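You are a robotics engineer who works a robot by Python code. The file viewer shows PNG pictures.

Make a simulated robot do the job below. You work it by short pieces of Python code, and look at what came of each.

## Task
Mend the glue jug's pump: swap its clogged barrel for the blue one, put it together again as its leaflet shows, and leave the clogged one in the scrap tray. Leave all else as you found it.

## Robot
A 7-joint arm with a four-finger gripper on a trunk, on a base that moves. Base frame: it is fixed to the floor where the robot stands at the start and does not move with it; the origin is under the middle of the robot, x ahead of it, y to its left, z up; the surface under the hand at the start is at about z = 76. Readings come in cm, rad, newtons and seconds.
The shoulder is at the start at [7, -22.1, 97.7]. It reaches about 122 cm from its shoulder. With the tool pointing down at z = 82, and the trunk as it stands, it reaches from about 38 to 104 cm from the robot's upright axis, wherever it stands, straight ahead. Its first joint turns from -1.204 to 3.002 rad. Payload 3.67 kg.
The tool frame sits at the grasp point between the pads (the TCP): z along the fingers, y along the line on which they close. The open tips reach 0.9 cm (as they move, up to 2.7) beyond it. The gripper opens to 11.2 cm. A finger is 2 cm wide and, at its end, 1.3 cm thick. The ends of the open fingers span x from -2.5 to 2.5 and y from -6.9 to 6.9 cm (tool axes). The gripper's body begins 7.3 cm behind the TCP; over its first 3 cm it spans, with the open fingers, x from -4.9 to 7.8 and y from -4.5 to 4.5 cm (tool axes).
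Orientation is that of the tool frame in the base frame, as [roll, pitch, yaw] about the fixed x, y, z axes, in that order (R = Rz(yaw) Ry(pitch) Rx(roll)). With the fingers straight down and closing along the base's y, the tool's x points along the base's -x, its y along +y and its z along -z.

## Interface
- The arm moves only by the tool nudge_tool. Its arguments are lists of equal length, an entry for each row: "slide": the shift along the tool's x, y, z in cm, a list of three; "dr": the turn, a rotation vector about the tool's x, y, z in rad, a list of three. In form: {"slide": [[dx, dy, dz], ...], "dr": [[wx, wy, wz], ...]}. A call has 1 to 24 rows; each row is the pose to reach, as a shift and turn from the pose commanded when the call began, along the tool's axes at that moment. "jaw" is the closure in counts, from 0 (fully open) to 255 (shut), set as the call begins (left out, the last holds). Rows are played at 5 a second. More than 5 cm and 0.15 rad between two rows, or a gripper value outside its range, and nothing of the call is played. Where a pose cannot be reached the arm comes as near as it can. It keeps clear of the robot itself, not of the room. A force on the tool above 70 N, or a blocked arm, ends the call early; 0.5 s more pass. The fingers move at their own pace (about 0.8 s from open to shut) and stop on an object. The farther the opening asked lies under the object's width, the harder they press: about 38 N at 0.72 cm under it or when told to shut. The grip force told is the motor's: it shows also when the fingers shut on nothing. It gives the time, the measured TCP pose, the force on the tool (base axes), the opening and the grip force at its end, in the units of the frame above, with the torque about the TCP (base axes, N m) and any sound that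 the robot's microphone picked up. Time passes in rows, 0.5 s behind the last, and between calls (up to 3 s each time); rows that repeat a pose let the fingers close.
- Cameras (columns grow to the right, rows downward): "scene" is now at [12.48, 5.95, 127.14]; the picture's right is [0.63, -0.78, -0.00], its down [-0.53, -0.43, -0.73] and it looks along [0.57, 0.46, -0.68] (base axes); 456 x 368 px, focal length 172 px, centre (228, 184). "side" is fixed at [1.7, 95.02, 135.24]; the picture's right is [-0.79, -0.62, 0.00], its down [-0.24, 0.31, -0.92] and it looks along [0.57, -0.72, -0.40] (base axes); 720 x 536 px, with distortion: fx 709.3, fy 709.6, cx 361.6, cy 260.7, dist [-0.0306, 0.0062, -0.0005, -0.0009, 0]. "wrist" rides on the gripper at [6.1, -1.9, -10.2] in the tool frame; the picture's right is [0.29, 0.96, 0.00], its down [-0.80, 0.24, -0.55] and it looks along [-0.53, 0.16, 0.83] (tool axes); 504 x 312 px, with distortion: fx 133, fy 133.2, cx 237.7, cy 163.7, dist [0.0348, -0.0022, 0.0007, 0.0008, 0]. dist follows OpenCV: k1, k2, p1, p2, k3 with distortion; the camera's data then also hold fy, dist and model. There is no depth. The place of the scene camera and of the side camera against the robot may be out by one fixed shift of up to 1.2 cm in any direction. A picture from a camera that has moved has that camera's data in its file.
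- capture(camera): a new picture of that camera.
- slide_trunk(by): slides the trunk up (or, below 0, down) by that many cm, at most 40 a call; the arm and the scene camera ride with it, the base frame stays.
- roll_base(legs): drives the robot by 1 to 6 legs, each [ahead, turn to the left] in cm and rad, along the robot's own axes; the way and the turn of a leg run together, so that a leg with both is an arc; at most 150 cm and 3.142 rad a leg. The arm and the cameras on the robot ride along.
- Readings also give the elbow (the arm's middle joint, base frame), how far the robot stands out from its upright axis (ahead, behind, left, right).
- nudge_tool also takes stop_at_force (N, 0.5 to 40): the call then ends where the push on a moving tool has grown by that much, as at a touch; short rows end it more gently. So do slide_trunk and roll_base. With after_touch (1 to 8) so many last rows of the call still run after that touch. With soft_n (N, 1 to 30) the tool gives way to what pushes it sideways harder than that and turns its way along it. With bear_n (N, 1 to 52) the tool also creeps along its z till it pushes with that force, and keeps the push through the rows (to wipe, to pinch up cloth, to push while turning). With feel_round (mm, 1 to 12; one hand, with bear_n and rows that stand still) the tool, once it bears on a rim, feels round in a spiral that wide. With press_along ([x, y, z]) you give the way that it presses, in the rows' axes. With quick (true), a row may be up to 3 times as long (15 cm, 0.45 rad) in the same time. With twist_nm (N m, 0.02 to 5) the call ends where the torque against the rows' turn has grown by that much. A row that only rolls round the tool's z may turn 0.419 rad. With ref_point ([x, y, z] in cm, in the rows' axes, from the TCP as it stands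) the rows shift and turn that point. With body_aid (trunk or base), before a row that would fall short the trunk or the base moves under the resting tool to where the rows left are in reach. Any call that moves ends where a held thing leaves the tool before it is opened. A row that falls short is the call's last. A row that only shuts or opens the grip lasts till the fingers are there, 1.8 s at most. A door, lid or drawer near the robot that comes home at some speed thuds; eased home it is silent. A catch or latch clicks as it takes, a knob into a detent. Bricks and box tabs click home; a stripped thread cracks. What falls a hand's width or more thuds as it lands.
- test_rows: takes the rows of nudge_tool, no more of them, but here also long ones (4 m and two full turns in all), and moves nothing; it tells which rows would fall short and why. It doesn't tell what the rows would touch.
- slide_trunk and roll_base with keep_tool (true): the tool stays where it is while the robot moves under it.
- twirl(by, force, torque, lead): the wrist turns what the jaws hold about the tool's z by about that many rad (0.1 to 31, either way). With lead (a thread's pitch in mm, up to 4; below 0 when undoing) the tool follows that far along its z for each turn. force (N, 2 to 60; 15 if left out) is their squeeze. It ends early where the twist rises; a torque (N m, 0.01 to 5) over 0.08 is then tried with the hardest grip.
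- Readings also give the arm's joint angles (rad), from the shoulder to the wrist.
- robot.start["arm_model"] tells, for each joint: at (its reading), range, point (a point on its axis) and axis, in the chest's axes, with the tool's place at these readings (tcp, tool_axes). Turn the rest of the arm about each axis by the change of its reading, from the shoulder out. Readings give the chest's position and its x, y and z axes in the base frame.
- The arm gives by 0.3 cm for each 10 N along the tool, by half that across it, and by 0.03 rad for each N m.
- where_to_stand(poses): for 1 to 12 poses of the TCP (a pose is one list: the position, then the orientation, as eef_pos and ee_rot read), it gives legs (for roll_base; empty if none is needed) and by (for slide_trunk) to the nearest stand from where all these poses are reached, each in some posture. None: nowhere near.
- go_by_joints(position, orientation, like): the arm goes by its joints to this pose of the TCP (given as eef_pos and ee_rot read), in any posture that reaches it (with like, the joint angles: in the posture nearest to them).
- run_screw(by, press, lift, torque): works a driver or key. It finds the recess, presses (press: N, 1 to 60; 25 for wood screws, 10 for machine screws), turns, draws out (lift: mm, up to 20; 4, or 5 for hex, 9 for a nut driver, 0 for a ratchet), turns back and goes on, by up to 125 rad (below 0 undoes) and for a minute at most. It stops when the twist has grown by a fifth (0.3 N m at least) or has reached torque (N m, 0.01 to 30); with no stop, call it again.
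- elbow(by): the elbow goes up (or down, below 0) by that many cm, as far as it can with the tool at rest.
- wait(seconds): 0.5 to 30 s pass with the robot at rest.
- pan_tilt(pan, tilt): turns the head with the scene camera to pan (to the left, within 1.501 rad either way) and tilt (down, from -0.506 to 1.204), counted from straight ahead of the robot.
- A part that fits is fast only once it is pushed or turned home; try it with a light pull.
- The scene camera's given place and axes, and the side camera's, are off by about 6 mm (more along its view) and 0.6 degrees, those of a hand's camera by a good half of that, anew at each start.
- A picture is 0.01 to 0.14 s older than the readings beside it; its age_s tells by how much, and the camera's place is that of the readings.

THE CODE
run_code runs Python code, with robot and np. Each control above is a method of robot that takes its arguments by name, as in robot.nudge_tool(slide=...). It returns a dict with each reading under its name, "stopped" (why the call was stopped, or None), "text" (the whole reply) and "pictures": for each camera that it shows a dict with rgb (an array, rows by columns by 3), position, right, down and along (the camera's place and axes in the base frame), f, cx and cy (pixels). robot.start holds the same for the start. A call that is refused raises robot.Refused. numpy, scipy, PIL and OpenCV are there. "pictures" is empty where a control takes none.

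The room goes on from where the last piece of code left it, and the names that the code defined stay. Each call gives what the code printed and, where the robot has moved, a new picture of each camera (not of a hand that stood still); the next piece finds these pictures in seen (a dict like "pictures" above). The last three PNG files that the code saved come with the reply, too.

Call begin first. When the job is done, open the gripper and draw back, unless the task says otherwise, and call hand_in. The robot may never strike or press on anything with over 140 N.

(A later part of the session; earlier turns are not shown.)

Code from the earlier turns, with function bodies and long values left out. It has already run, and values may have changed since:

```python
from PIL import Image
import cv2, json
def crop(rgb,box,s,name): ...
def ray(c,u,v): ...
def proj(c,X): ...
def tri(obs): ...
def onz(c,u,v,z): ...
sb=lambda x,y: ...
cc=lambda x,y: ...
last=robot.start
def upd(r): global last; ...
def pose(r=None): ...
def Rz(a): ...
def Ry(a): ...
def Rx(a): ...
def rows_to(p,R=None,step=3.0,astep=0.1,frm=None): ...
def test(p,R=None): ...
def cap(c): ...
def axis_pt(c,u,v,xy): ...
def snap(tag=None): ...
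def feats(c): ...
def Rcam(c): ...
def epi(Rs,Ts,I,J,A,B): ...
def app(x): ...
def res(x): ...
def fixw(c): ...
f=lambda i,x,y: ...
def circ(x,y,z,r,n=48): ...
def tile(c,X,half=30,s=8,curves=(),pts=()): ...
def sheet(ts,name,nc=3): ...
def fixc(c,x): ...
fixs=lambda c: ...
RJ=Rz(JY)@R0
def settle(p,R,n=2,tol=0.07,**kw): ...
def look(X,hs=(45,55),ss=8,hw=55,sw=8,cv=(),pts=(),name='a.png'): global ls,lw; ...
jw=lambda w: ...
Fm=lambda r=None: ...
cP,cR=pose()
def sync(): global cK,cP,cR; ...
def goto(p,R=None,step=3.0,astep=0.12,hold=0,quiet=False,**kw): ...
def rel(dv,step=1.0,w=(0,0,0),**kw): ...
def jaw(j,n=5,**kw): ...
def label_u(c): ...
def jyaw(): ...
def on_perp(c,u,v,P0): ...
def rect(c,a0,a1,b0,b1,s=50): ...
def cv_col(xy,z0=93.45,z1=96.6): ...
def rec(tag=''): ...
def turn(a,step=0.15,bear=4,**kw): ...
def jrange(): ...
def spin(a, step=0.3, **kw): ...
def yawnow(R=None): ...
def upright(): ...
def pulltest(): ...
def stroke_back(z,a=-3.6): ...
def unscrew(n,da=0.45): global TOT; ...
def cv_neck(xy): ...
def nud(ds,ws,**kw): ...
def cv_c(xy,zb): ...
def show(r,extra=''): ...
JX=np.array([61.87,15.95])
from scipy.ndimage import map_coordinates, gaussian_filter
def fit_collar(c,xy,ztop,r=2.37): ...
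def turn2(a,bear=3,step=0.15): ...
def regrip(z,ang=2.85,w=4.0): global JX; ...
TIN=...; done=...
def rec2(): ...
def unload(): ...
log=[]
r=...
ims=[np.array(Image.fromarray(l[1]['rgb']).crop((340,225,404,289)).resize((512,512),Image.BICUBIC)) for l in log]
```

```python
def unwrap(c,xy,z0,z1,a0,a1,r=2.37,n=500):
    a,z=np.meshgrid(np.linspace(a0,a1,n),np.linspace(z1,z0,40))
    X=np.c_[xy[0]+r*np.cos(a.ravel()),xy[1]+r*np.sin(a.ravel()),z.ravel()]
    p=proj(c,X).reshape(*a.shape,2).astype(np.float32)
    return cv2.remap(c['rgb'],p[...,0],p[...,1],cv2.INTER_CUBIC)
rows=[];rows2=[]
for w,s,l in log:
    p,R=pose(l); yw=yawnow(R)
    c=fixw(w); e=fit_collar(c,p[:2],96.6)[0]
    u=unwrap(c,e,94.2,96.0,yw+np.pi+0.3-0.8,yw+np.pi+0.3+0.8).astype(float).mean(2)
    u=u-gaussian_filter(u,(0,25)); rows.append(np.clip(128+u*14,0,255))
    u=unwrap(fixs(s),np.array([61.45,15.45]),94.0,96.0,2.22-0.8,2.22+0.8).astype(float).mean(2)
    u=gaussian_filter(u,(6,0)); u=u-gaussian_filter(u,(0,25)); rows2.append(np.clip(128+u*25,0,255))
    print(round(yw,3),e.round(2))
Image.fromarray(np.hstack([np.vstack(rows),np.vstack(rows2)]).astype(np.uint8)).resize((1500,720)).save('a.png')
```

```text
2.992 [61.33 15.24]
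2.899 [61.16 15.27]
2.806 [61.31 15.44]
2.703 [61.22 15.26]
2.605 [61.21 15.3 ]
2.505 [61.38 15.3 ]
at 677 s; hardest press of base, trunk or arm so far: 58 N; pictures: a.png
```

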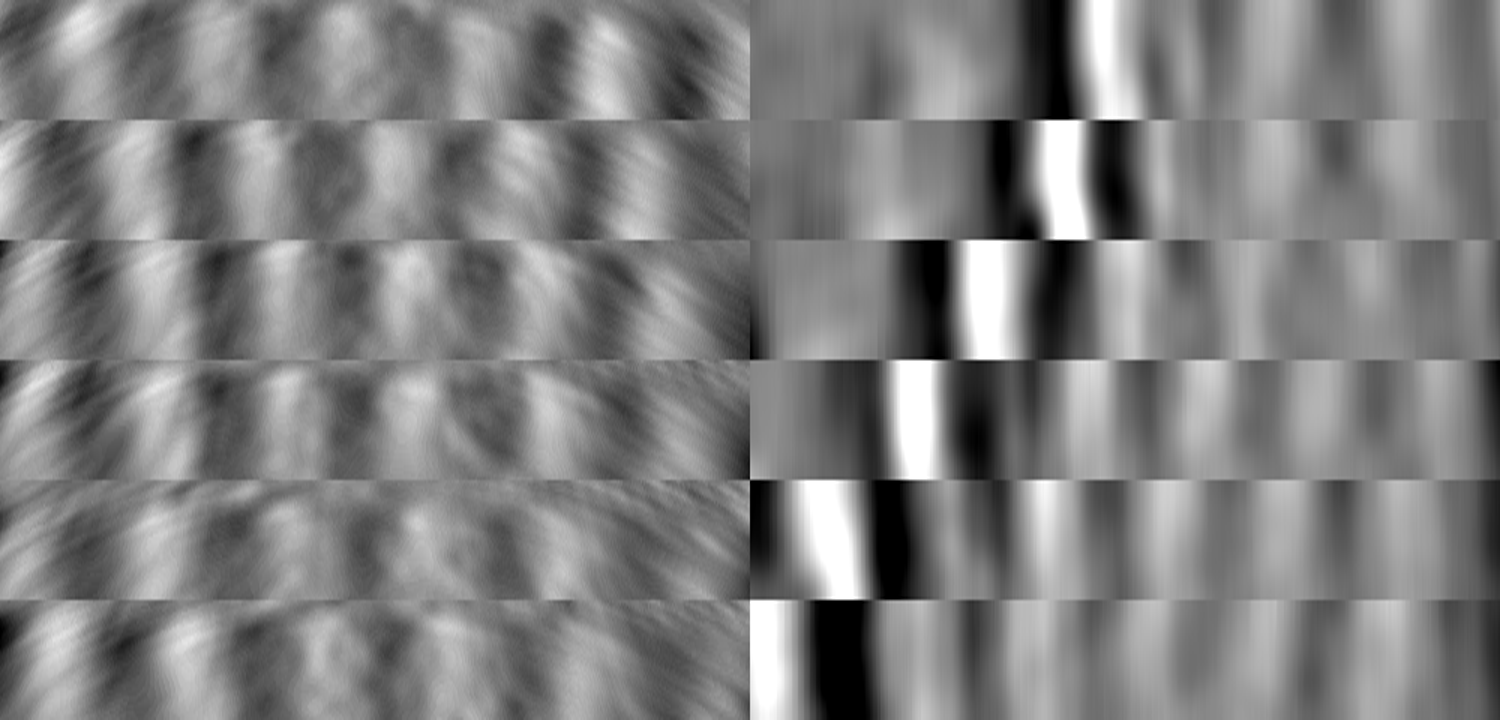

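```python
unload()
jaw(jw(5.4),3); sync()
JX=np.array([61.45,15.42])
goto((*JX,96.9),upright(),hold=1); jaw(255,5)
def label_ok(c):
    im=c['rgb'].astype(float); y=(im[...,0]+im[...,1])/2-im[...,2]; return (y[335:350,375:416].mean(0)>50).sum()
J0=np.array([61.78,16.12])
goto((*J0,cP[2]),Rz(-0.6)@cR,step=0.1,astep=0.05,hold=2); print(label_ok(cap('side')))
for i in range(6):
    if label_ok(cap('side'))>=8: break
    rel((0,0,0),w=(0,0,-0.15),astep=0.05,hold=2); print(label_ok(cap('side')))
print('jug',jyaw())
bk=look((*J0,86),hs=(55,90),ss=5,hw=80,sw=5,name='a.png')
```

```text
unloaded t 680.0 pos [61.46, 15.47, 96.48] rot [-3.139, -0.004, -0.646] F [-3.13, 0.44, 1.8] T [-0.11, -0.13, 0.22] w 4.6 g 33.7 j2 0.215 
jaw t 681.2 pos [61.81, 15.37, 96.41] rot [3.141, -0.002, -0.655] F [-0.97, 0.28, 0.51] T [0.02, 0.01, -0.02] w 5.42 g 0.0 j2 0.213 
 t 681.8 pos [61.18, 15.42, 96.89] rot [3.141, -0.002, -0.655] F [-0.9, -0.3, -0.4] T [0.01, -0.03, 0.0] w 5.42 g 0.1 j2 0.215 
jaw t 683.5 pos [61.28, 15.46, 96.94] rot [-3.141, -0.002, -0.655] F [1.95, 1.52, 1.68] T [-0.12, 0.02, 0.02] w 4.73 g 37.4 j2 0.215 
 t 686.6 pos [61.6, 16.09, 96.93] rot [3.134, 0.0, -1.249] F [-0.61, -1.47, 4.13] T [-0.12, 0.4, 0.2] w 4.66 g 37.2 j2 0.166 
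0
 t 687.9 pos [61.64, 16.14, 96.92] rot [3.137, 0.0, -1.397] F [-0.66, -1.94, 4.75] T [-0.08, 0.3, 0.25] w 4.66 g 37.2 j2 0.154 
0
 t 689.2 pos [61.6, 16.06, 96.88] rot [3.137, 0.004, -1.547] F [0.02, 0.28, 1.41] T [0.01, 0.0, 0.15] w 4.66 g 36.5 j2 0.147 
0
 t 690.3 pos [61.58, 16.08, 96.88] rot [3.137, 0.005, -1.696] F [-0.03, -0.05, 4.17] T [-0.07, -0.07, 0.26] w 4.66 g 37.5 j2 0.133 
2
 t 691.6 pos [61.62, 16.03, 96.88] rot [3.137, 0.005, -1.848] F [-0.53, 0.46, 1.26] T [0.06, 0.02, 0.22] w 4.66 g 37.1 j2 0.12 
5
 t 692.9 pos [61.58, 16.08, 96.88] rot [3.137, 0.002, -1.996] F [-0.09, 0.04, 4.06] T [-0.1, -0.06, 0.23] w 4.66 g 36.9 j2 0.101 
11
jug 0.2835884677833223
at 693 s; hardest press of base, trunk or arm so far: 58 N; pictures: scene, wrist, side, a.png
```

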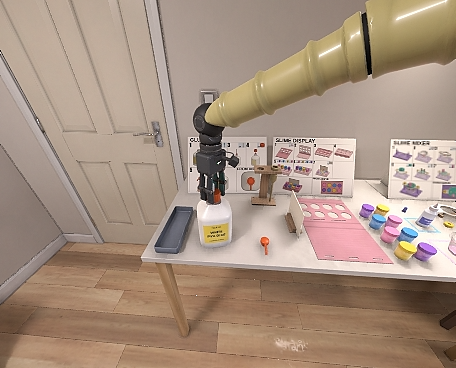

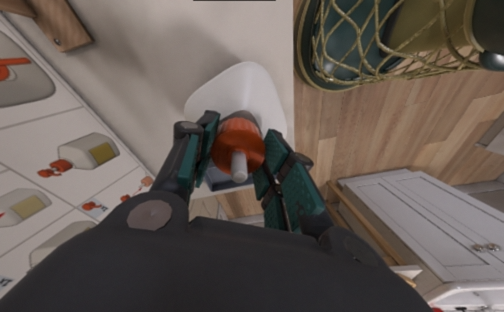

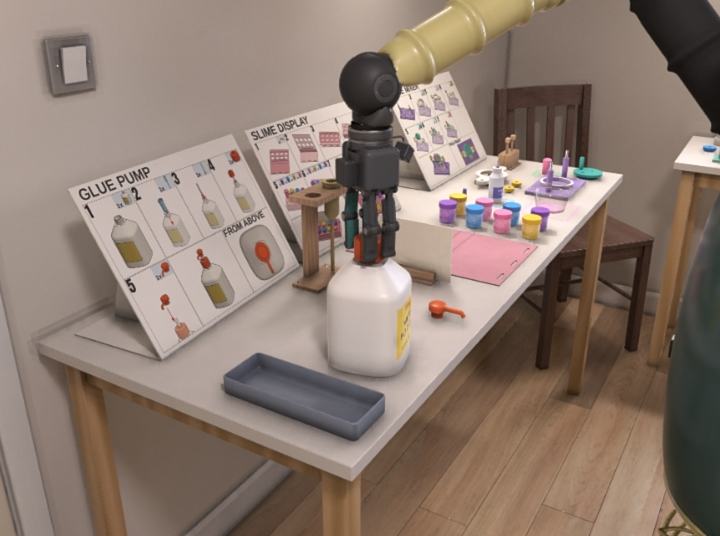

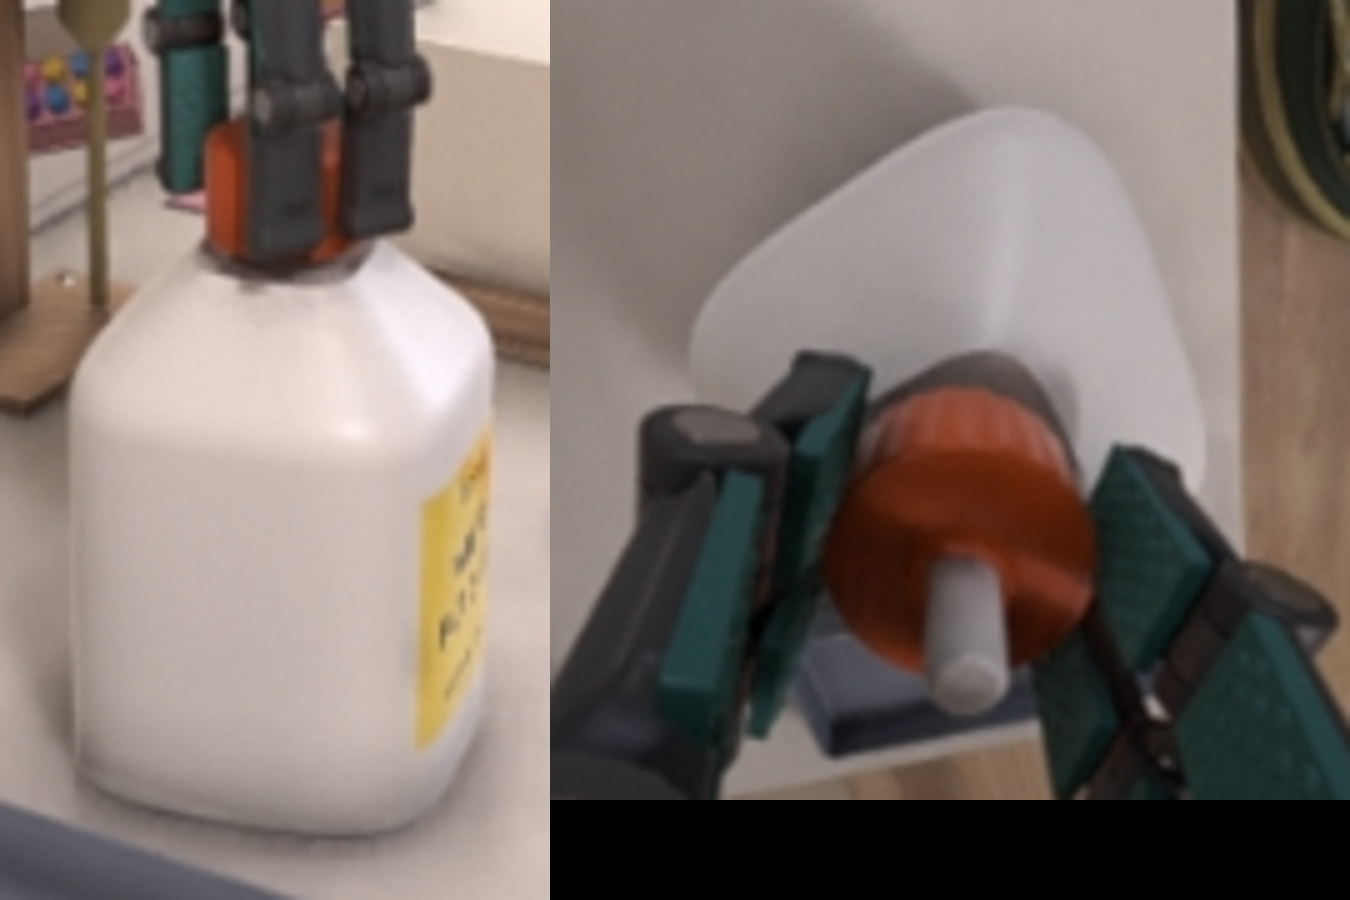

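```python
jaw(jw(5.6),3); sync()
JX=np.array([61.68,16.06])
goto((*JX,96.95),Rz(1.6)@RJ,quiet=True,astep=0.14)
res_=[]
for a in np.arange(2.25,2.75,0.08):
    goto((*JX,96.95),Rz(a)@RJ,quiet=True,hold=1)
    r=nud([[0,0,0]]*5,[[0,0,0]]*5,jaw=255,track=False); F=Fm(); p=pose()[0]
    print(round(a,2),r['width'],r['grasp_force'],p,F); res_.append((r['width'],a))
    JX=0.5*JX+0.5*(p[:2]+F[:2]*0.025)
    if r['width']<=4.60 and r['grasp_force']>36.5: break
    nud([[0,0,0]]*2,[[0,0,0]]*2,jaw=jw(5.4))
print(JX,jyaw())
```

```text
jaw t 694.1 pos [61.6, 16.07, 96.82] rot [3.136, 0.004, -2.005] F [0.17, -0.06, 1.26] T [0.01, -0.03, 0.0] w 5.63 g 0.0 j2 0.101 
2.25 4.56 37.8 [61.64 16.11 97.07] [-2.75 -2.79  0.5 ]
[61.625625 16.050125] 0.26653255150601973
at 698 s; hardest press of base, trunk or arm so far: 58 N; pictures: scene, wrist, side
```

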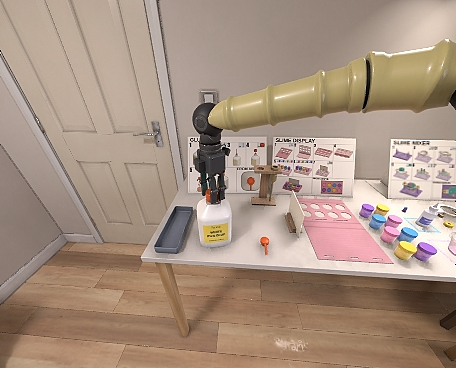

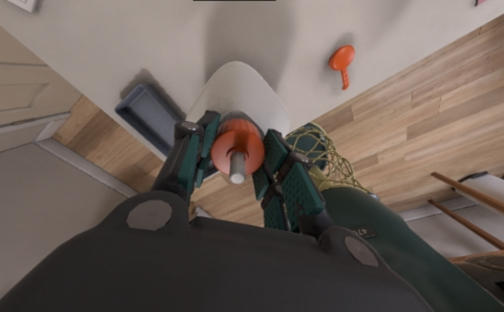

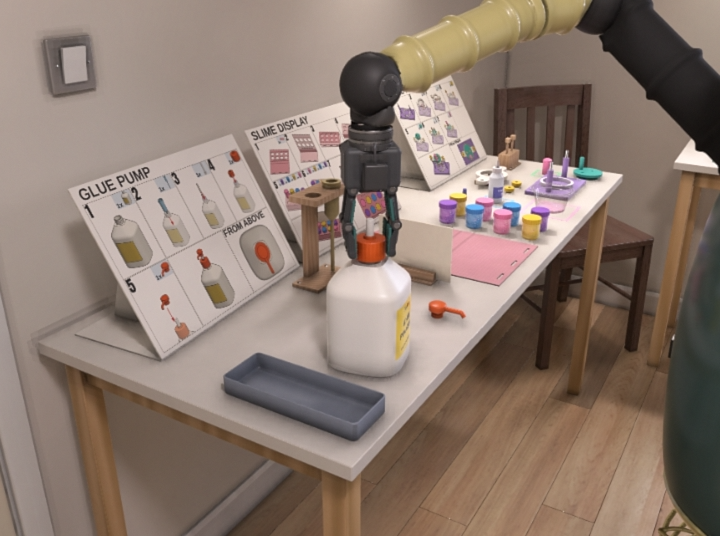

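```python
sync(); rel((-0.05,-0.05,0),hold=2)
log=[]
r=nud([[0,0,0]]*12,[[0,0,0]]*12,bear_n=27); show(r,'bear'); rec2(); print('  jug',round(jyaw(),3))
for i in range(8):
    r=nud([[0,0,0]]*4,[[0,0,0.03],[0,0,0.06],[0,0,0.06],[0,0,0.06]],bear_n=27); show(r,'turn'); rec2(); j=jyaw(); print('  jug',round(j,3))
    if r['stopped'] or r['eef_pos'][2]<96.2 or r['wrist_torque'][2]>0.7 or j<0.04: break
rows2=[]
for w,s,l in log:
    u=unwrap(fixs(s),JX,94.0,96.0,2.22-0.8,2.22+0.8).astype(float).mean(2)
    u=gaussian_filter(u,(6,0)); u=u-gaussian_filter(u,(0,25)); rows2.append(np.clip(128+u*25,0,255))
Image.fromarray(np.vstack(rows2).astype(np.uint8)).resize((750,80*len(rows2))).save('a.png')
```

```text
t 699.1 pos [61.64, 16.11, 97.07] rot [3.141, 0.0, -0.754] F [-0.32, -0.46, 0.28] T [0.03, 0.07, -0.01] w 4.56 g 37.9 j2 0.195 
bear t 701.7 pos [61.63, 16.11, 97.07] rot [-3.139, -0.001, -0.758] F [0.98, -0.26, 24.17] T [-0.09, 0.09, 0.05] w 4.56 g 37.9 j2 0.194 
  jug 0.267
turn t 702.7 pos [61.64, 16.11, 97.04] rot [-3.136, -0.001, -0.806] F [-1.55, 0.2, 25.9] T [-0.08, 0.15, 0.4] w 4.56 g 37.4 j2 0.192 
  jug 0.225
turn t 703.7 pos [61.78, 16.1, 96.83] rot [-3.136, -0.008, -0.861] F [-1.84, -2.62, 26.93] T [0.0, -0.01, 0.48] w 4.56 g 37.9 j2 0.185 
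  jug 0.197
turn t 704.8 pos [61.78, 16.11, 96.81] rot [-3.137, -0.006, -0.923] F [-0.03, -2.29, 26.13] T [-0.22, 0.18, 0.45] w 4.56 g 38.3 j2 0.182 
  jug 0.155
turn t 705.7 pos [61.79, 16.09, 96.79] rot [-3.134, -0.003, -0.988] F [0.8, -0.1, 26.07] T [-0.3, 0.19, 0.31] w 4.56 g 38.0 j2 0.178 
  jug 0.094
turn t 706.7 pos [61.77, 16.08, 96.78] rot [-3.135, -0.004, -1.044] F [-0.46, -2.89, 25.88] T [-0.11, 0.01, 0.42] w 4.56 g 38.0 j2 0.173 
  jug 0.056
turn t 707.7 pos [61.54, 16.24, 96.86] rot [-3.133, -0.004, -1.103] F [-1.24, -1.43, 26.65] T [0.0, 0.21, 0.4] w 4.56 g 37.5 j2 0.169 
  jug 0.01
at 708 s; hardest press of base, trunk or arm so far: 58 N; pictures: scene, wrist, side, a.png
```

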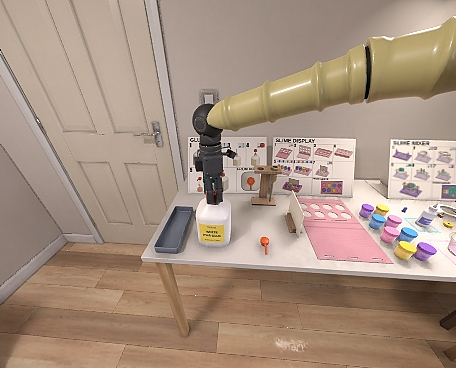

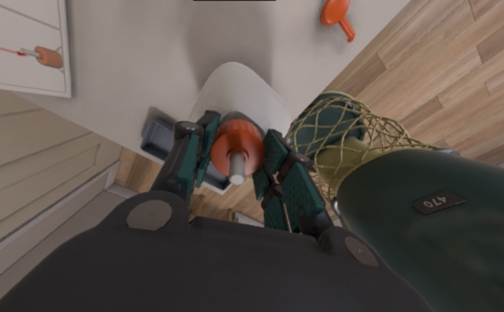

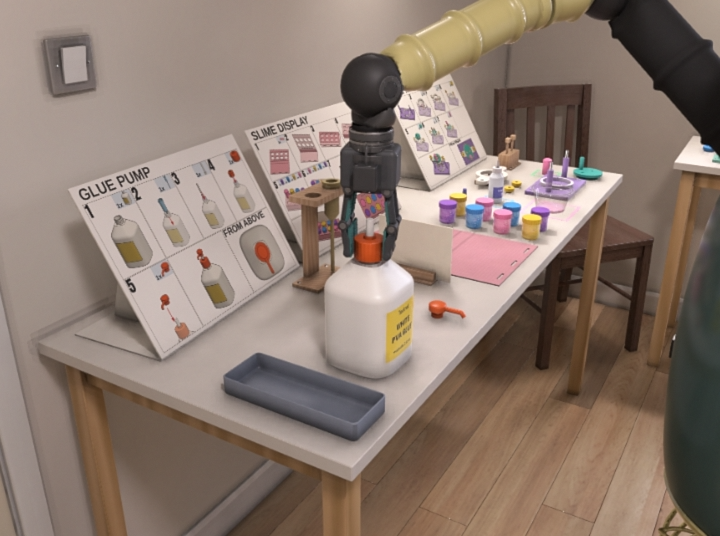

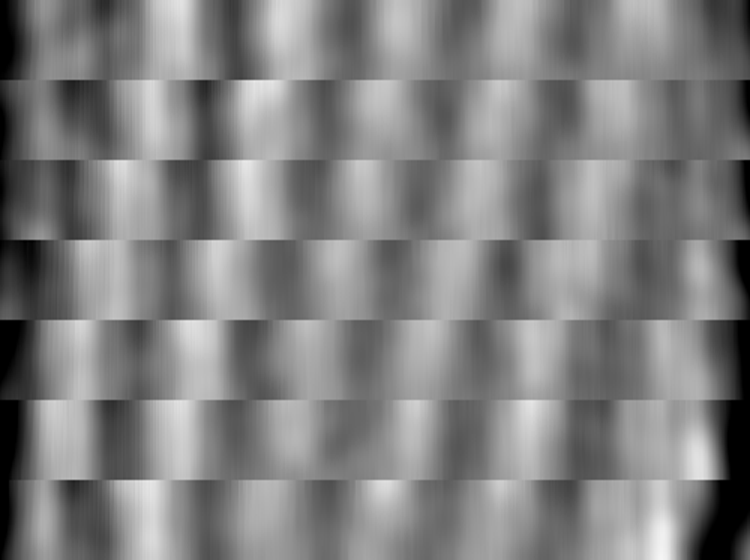

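```python
unload(); jaw(jw(6.2),3); sync()
JX=np.array([61.68,16.10])
goto((*JX,104),upright(),step=1.5,quiet=True,hold=2)
bk=look((*JX,96),hs=(35,45),ss=10,hw=37,sw=12,name='a.png',cv=cv_c(JX,93.45)); va=lw
goto((*JX,104),Rz(0.9)@RJ,quiet=True,astep=0.14); goto((*JX,104),RJ,hold=2,astep=0.14)
bk=look((*JX,96),hs=(35,45),ss=10,hw=37,sw=12,name='b.png',cv=cv_c(JX,93.45)); vb=lw
print(fit_collar(va,JX,96.6),fit_collar(vb,JX,96.6),jyaw())
HP=np.array([60.85,-2.95])
goto((*JX,106),RJ,quiet=True,jaw=jw(5.0)); goto((*HP,106),RJ,quiet=True); goto((*HP,83.5),RJ,step=2.5,hold=2)
bk=look((*HP,78),hs=(35,45),ss=10,hw=37,sw=12,name='c.png',cv=[circ(*HP,78.2,1.56),circ(*HP,76,1.03)])
```

```text
unloaded t 711.3 pos [61.54, 16.24, 96.86] rot [-3.134, -0.004, -1.11] F [-3.22, -0.42, 2.55] T [0.04, -0.01, 0.21] w 4.56 g 37.9 j2 0.168 
jaw t 712.7 pos [61.56, 16.22, 96.86] rot [-3.134, -0.004, -1.11] F [-0.32, -0.02, -0.05] T [-0.01, -0.01, 0.03] w 6.19 g 0.1 j2 0.169 
 t 718.2 pos [61.88, 15.96, 103.96] rot [-3.138, -0.002, -3.011] F [0.44, -0.02, -0.09] T [0.01, 0.03, -0.01] w 6.19 g 0.1 j2 -0.026 
(array([61.54058808, 15.98651554]), 28, np.float64(0.031534234332004175)) (array([61.43029529, 16.12470525]), 31, np.float64(0.040812842010293095)) 0.007049171404506332
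 t 723.4 pos [60.81, -3.04, 83.35] rot [3.141, 0.001, -3.009] F [0.4, 0.26, -0.7] T [0.0, 0.0, -0.04] w 5.01 g 0.0 j2 0.148
at 723 s; hardest press of base, trunk or arm so far: 58 N; pictures: scene, wrist, side, a.png, b.png, c.png
```

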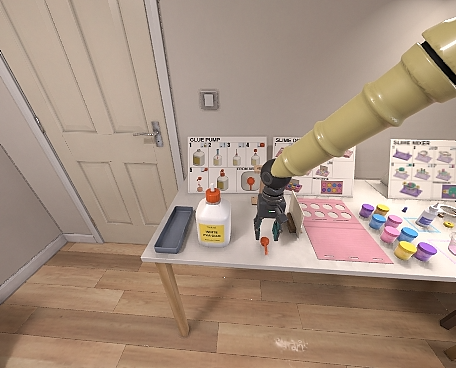

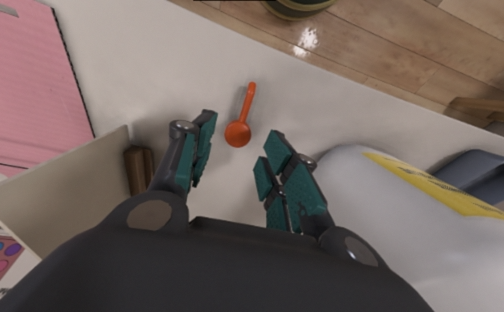

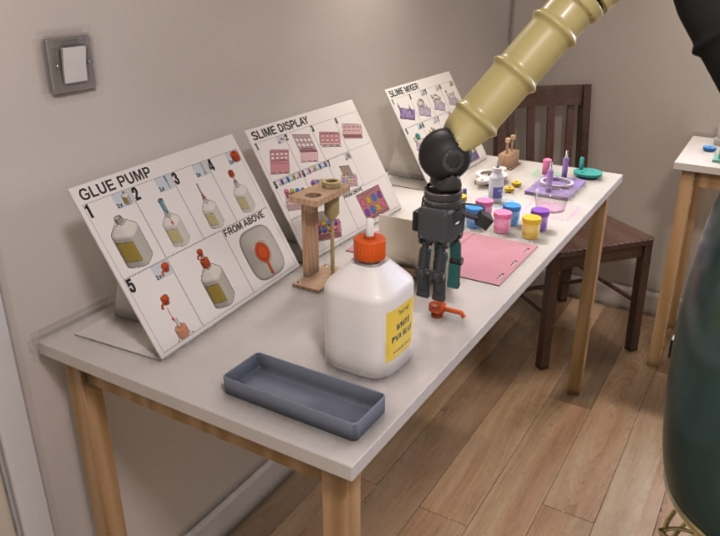

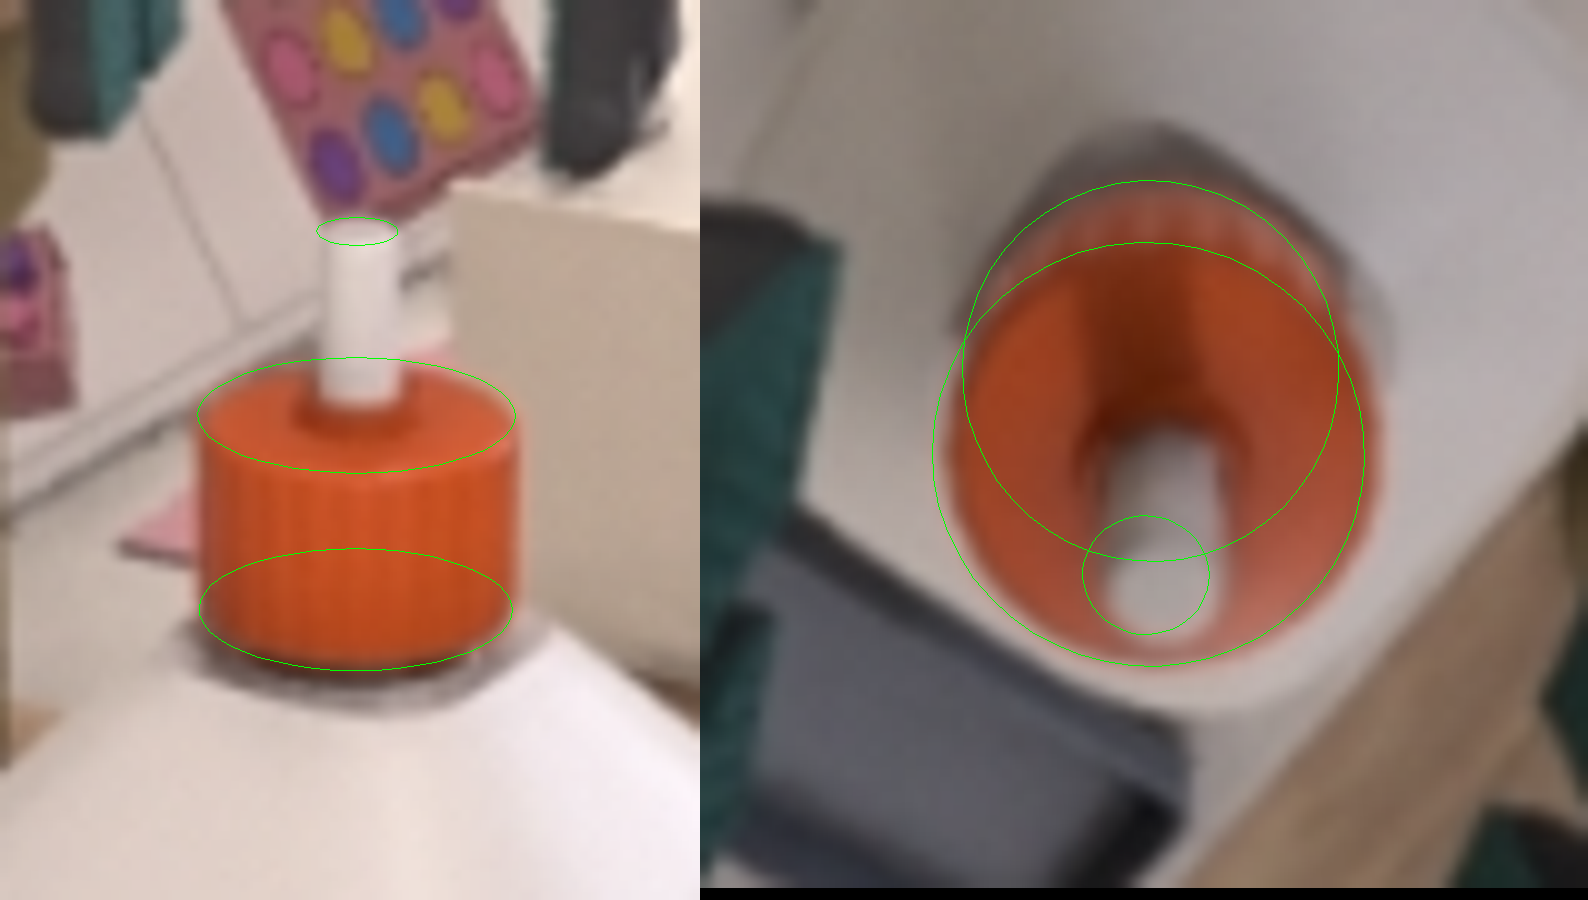

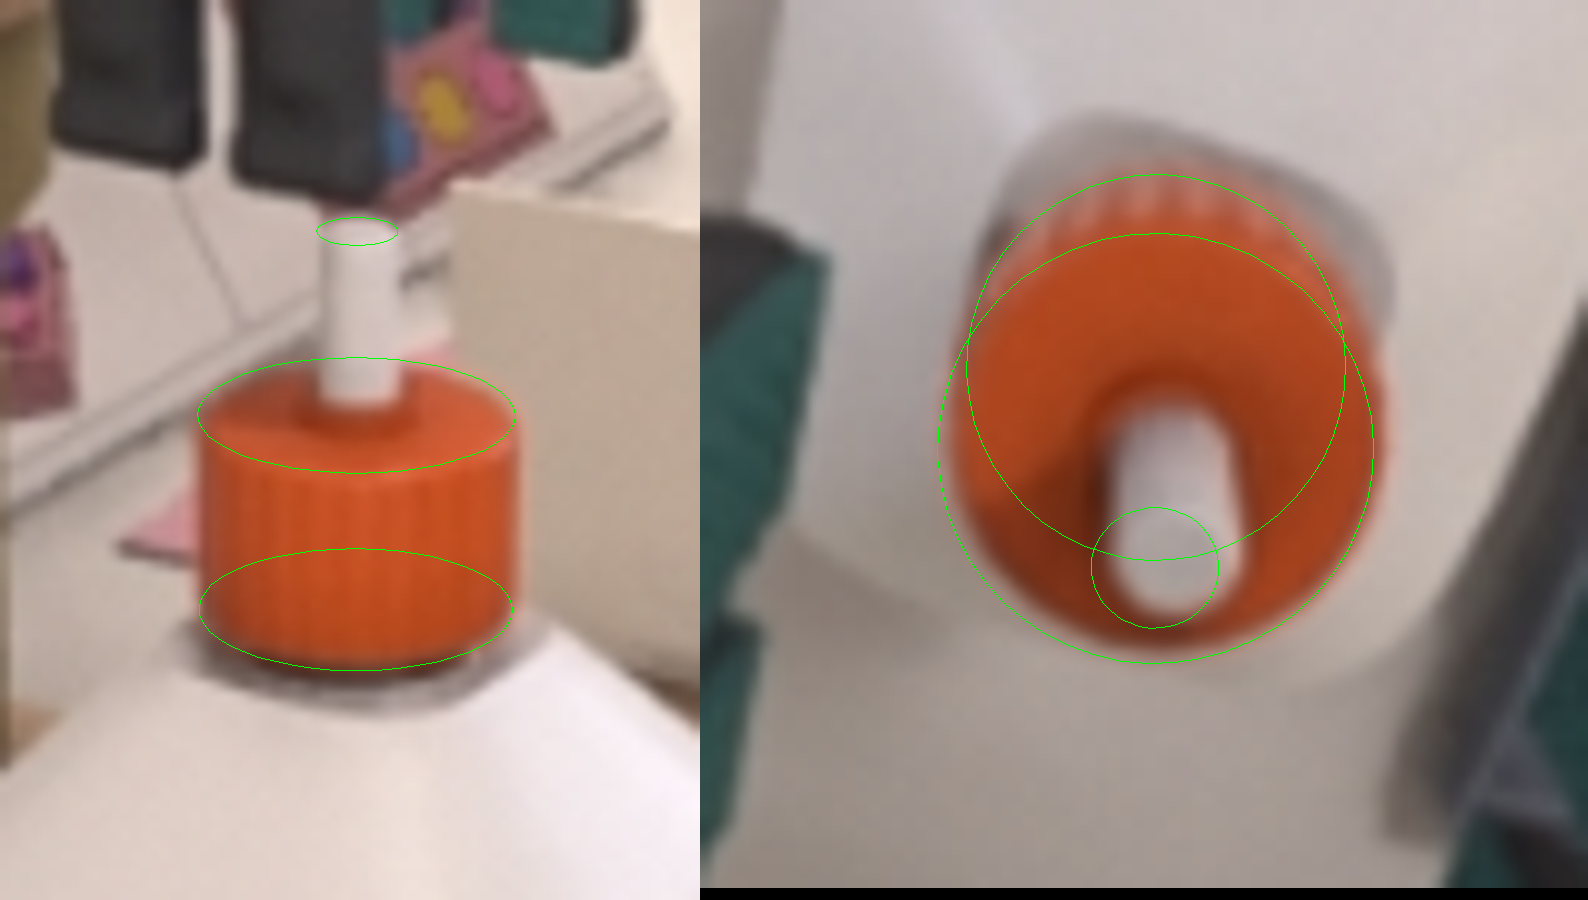

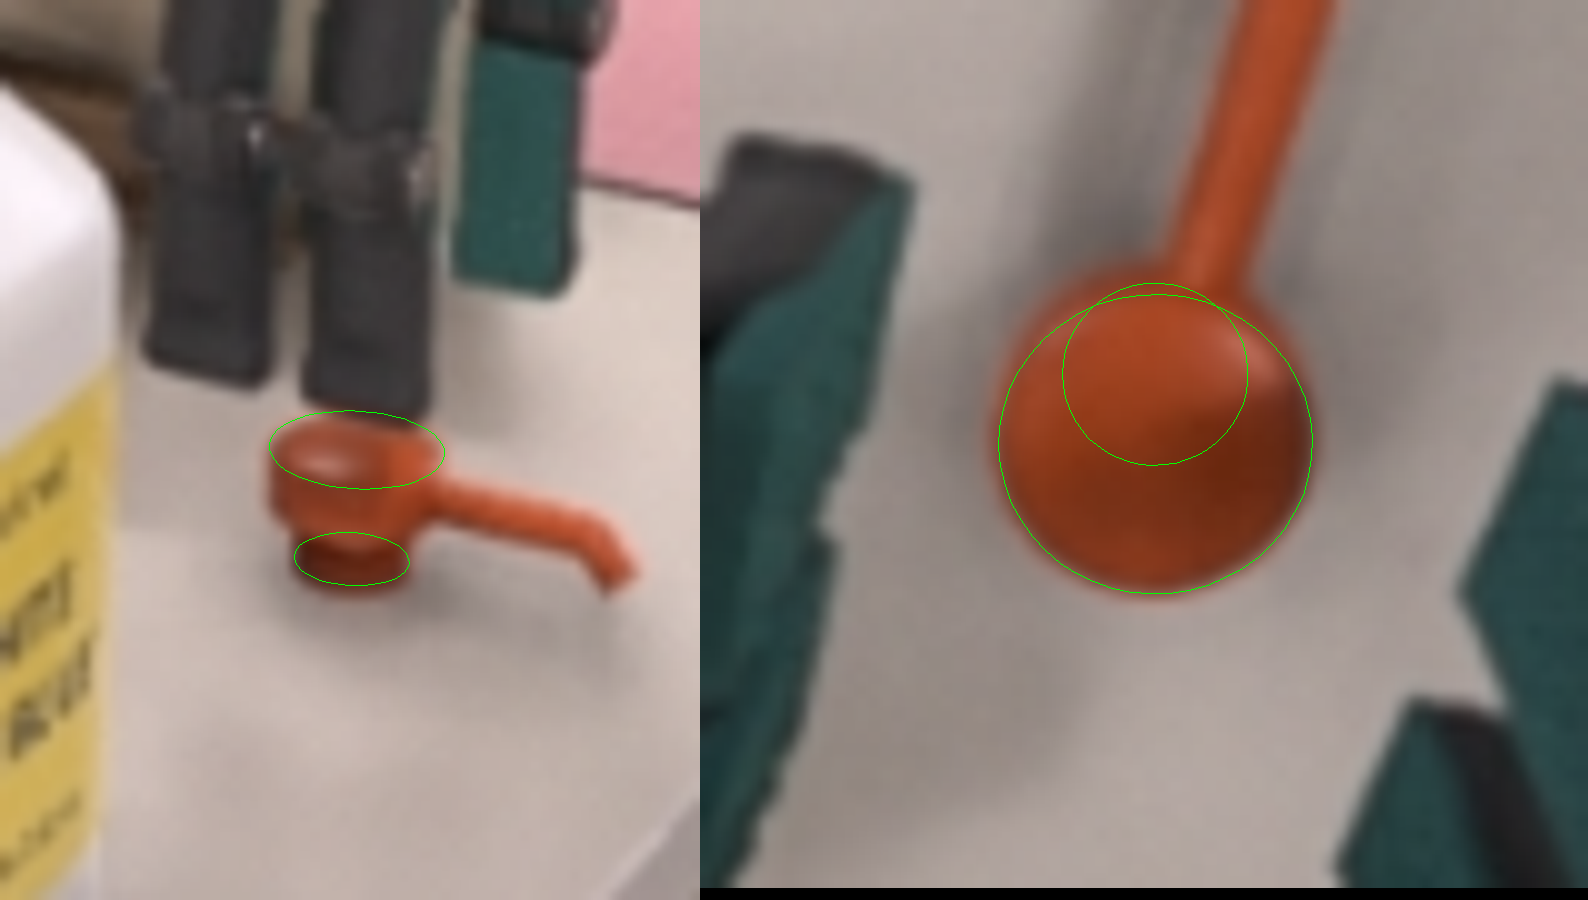

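```python
r=goto((*HP,79.2),RJ,step=0.6,hold=1,stop_at_force=4)
jaw(jw(3.4),3); jaw(255,4); GH=pose()
goto((*HP,84),RJ,step=1.0,quiet=True); goto((*HP,106),RJ,quiet=True)
upd(robot.elbow(by=-6)); print(last['joint angles'],last['elbow'])
SX=np.array([61.57,16.12])
goto((*SX,106),RJ,step=2.0,quiet=True); goto((*SX,103.7),RJ,step=1.0,hold=2)
p,R=pose()
bk=look((*SX,100),hs=(40,45),ss=10,hw=37,sw=12,name='a.png',cv=[circ(*SX,96.6,2.37),circ(*SX,p[2]-3.2,1.03),circ(*SX,p[2]-1.0,1.56),circ(*SX,99.5,0.6)])
```

```text
t 725.6 pos [60.82, -2.85, 79.32] rot [3.141, 0.001, -3.009] F [-0.1, -0.3, -0.4] T [0.0, 0.01, -0.03] w 5.01 g 0.1 j2 0.105 
jaw t 726.6 pos [60.83, -2.86, 79.29] rot [-3.141, 0.001, -3.004] F [-0.06, 0.18, 0.04] T [-0.01, -0.01, 0.0] w 3.4 g 0.1 j2 0.106 
jaw t 727.8 pos [61.01, -2.84, 79.25] rot [-3.141, 0.001, -3.004] F [-0.04, 0.06, 0.26] T [0.01, -0.02, 0.02] w 2.94 g 37.3 j2 0.106 
[2.627, 0.417, 0.885, 1.888, -0.682, -1.281, 0.848] [33.31, -40.7, 138.85]
 t 736.2 pos [61.5, 15.99, 103.61] rot [-3.141, 0.001, -3.004] F [-0.1, 0.56, -0.35] T [0.01, -0.03, 0.04] w 2.94 g 37.6 j2 0.094
at 736 s; hardest press of base, trunk or arm so far: 58 N; pictures: scene, wrist, side, a.png
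```

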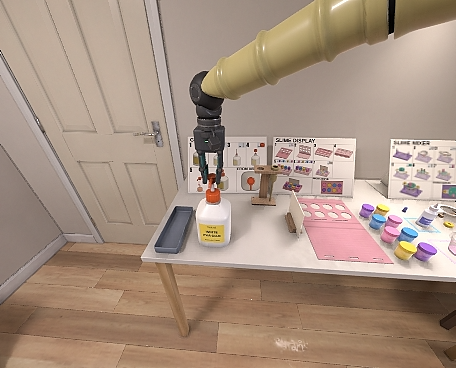

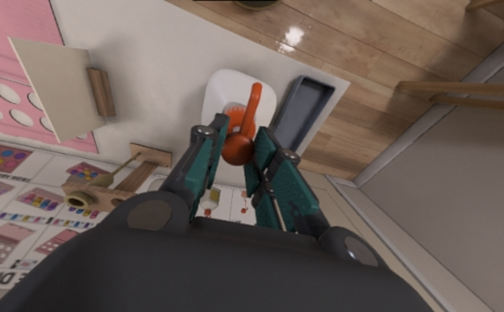

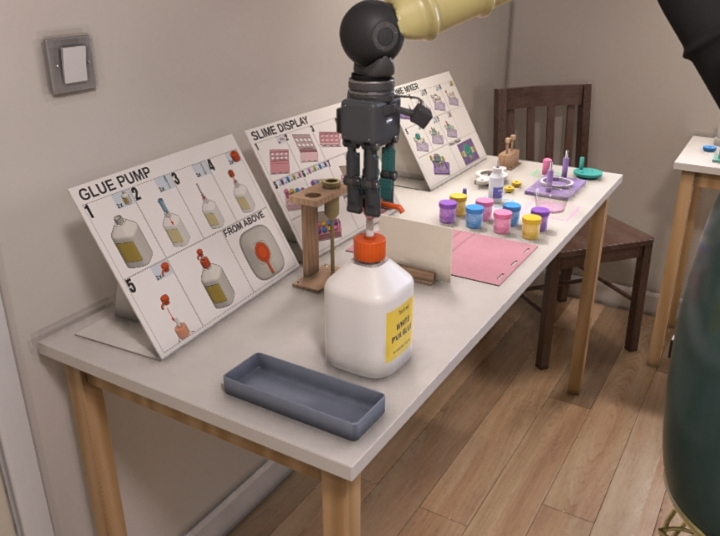

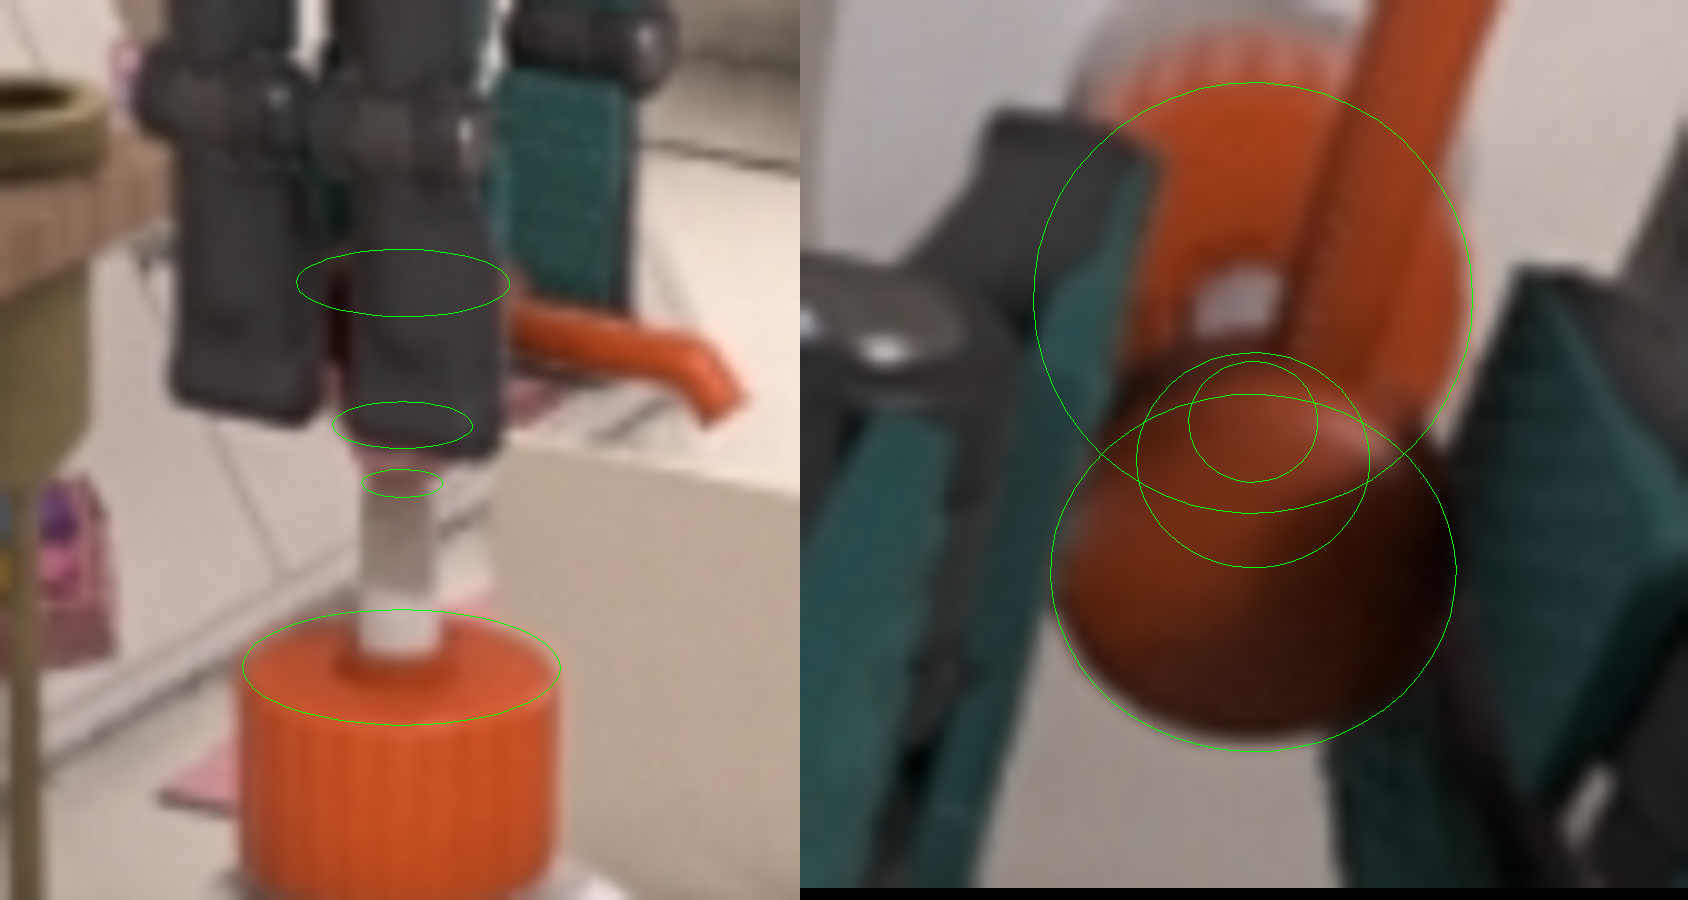

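```python
SX=np.array([61.61,16.13])
goto((*SX,103.3),RJ,step=0.2,hold=2)
r=goto((*SX,101.4),RJ,step=0.09,stop_at_force=4)
bk=look((*SX,100),hs=(40,45),ss=10,hw=37,sw=12,name='a.png')
```

```text
t 737.1 pos [61.64, 16.19, 103.19] rot [3.14, 0.001, -3.004] F [0.62, 0.4, -0.3] T [0.01, 0.0, 0.0] w 2.94 g 38.0 j2 0.093 
 t 740.2 pos [61.72, 16.1, 102.44] rot [-3.141, 0.001, -3.004] F [0.6, -0.5, 0.3] T [0.04, 0.02, 0.0] w 2.94 g 37.8 j2 0.094 STOP stopped in row 13: the force on the tool changed by as much as was asked; the commanded pose now lies on the row's line, as far along as the tool got
at 740 s; hardest press of base, trunk or arm so far: 58 N; pictures: scene, wrist, side, a.png
```

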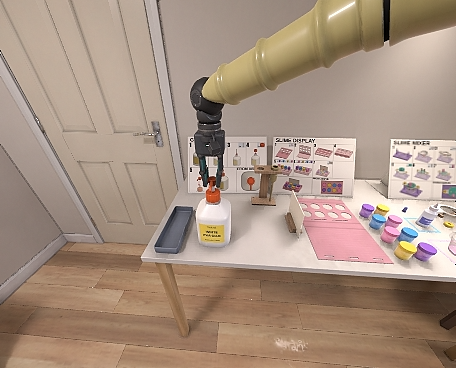

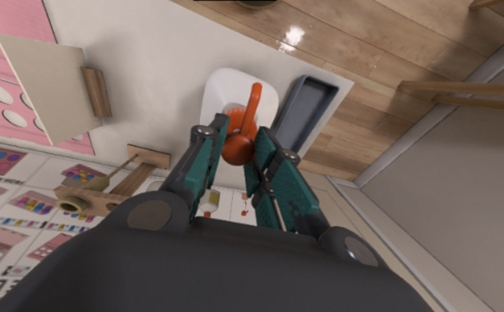

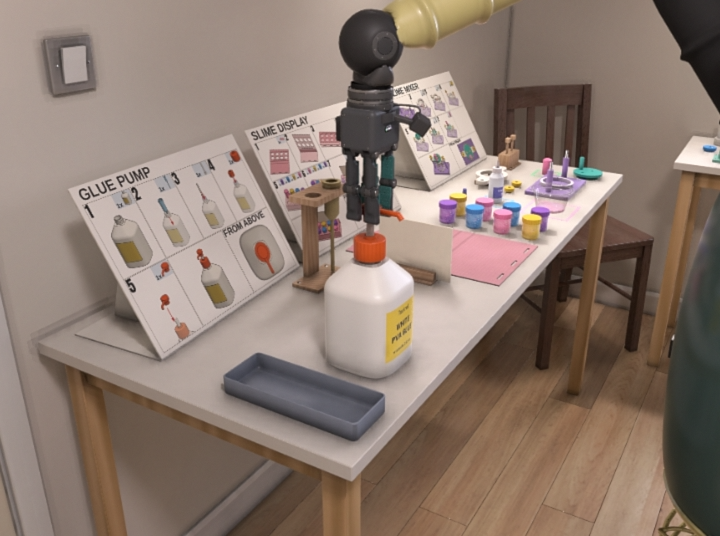

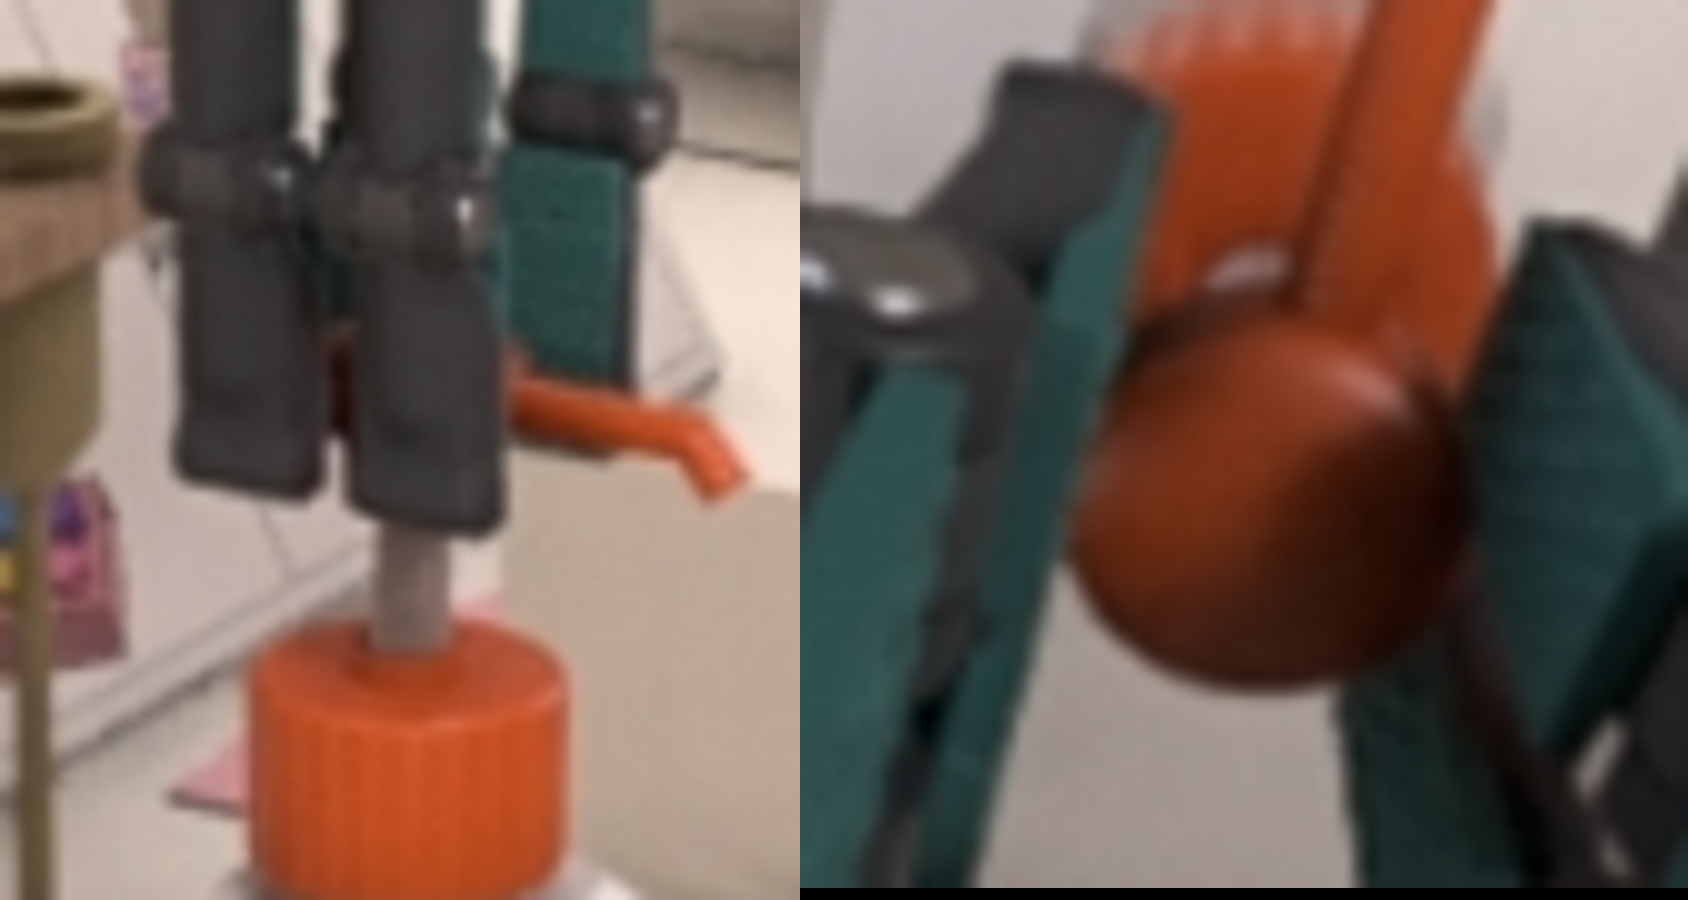

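```python
sync()
for i in range(16):
    r=nud([[0,0,0.1]]*4,[[0,0,0]]*4); show(r)
    if Fm()[2]>21 or r['stopped'] or r['eef_pos'][2]<101.3: break
bk=look((*SX,100),hs=(40,45),ss=10,hw=37,sw=12,name='a.png')
```

```text
t 741.1 pos [61.72, 16.1, 102.45] rot [-3.141, 0.001, -3.004] F [-0.03, -0.1, -0.29] T [-0.02, 0.02, 0.02] w 2.94 g 37.9 j2 0.094 
 t 742.0 pos [61.56, 15.98, 102.42] rot [3.14, 0.003, -3.004] F [0.29, 0.55, 2.41] T [-0.01, -0.03, -0.01] w 2.94 g 38.1 j2 0.094 
 t 742.9 pos [61.55, 16.16, 102.52] rot [3.14, 0.003, -3.004] F [0.52, 0.12, 4.84] T [0.03, 0.01, -0.02] w 2.94 g 37.3 j2 0.093 
 t 743.8 pos [61.55, 16.16, 102.52] rot [3.14, 0.003, -3.004] F [0.39, 0.1, 5.08] T [0.02, -0.02, -0.01] w 2.94 g 38.1 j2 0.093 
 t 744.7 pos [61.76, 16.13, 102.29] rot [3.14, 0.003, -3.004] F [0.18, 0.66, 6.95] T [0.0, 0.03, 0.02] w 2.94 g 38.2 j2 0.093 
 t 745.6 pos [61.76, 16.12, 102.24] rot [3.14, 0.003, -3.004] F [0.2, 0.27, 8.55] T [0.03, 0.03, 0.02] w 2.94 g 37.8 j2 0.093 
 t 746.5 pos [61.63, 16.16, 102.23] rot [3.14, 0.003, -3.004] F [-0.09, 0.58, 8.93] T [0.0, 0.04, -0.03] w 2.94 g 38.0 j2 0.093 
 t 747.4 pos [61.63, 16.16, 102.18] rot [3.14, 0.003, -3.004] F [0.18, 0.41, 10.51] T [0.01, 0.01, 0.01] w 2.94 g 37.7 j2 0.093 
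 t 748.3 pos [61.66, 16.16, 102.05] rot [3.14, 0.003, -3.004] F [0.04, 0.41, 8.47] T [-0.02, 0.02, 0.02] w 2.94 g 37.9 j2 0.091 
 t 749.2 pos [61.71, 16.09, 102.02] rot [3.14, 0.003, -3.004] F [-0.23, 0.36, 8.04] T [0.04, 0.01, -0.01] w 2.94 g 37.7 j2 0.091 
    > heard: snap
 t 750.1 pos [61.74, 16.13, 101.74] rot [3.14, 0.003, -3.004] F [0.21, 0.53, 8.46] T [0.02, 0.0, 0.03] w 2.94 g 37.6 j2 0.091 
 t 751.0 pos [61.74, 16.14, 101.73] rot [3.14, 0.003, -3.004] F [-0.12, 0.33, 9.25] T [-0.03, 0.01, -0.04] w 2.94 g 37.7 j2 0.091 
 t 751.9 pos [61.73, 16.15, 101.72] rot [3.14, 0.003, -3.004] F [-0.02, 0.14, 10.95] T [-0.02, 0.01, -0.01] w 2.94 g 37.6 j2 0.091 
 t 752.8 pos [61.73, 16.15, 101.71] rot [3.139, 0.002, -3.004] F [0.21, -0.36, 13.07] T [-0.01, 0.05, 0.01] w 2.94 g 37.9 j2 0.091 
 t 753.7 pos [61.72, 16.16, 101.7] rot [3.139, 0.004, -3.004] F [0.64, 0.05, 15.52] T [-0.03, -0.01, -0.02] w 2.94 g 38.1 j2 0.089 
 t 754.6 pos [61.72, 16.16, 101.69] rot [3.139, 0.004, -3.004] F [0.35, -0.21, 17.65] T [-0.02, -0.02, -0.02] w 2.94 g 37.6 j2 0.089
at 755 s; hardest press of base, trunk or arm so far: 58 N; pictures: scene, wrist, side, a.png
```

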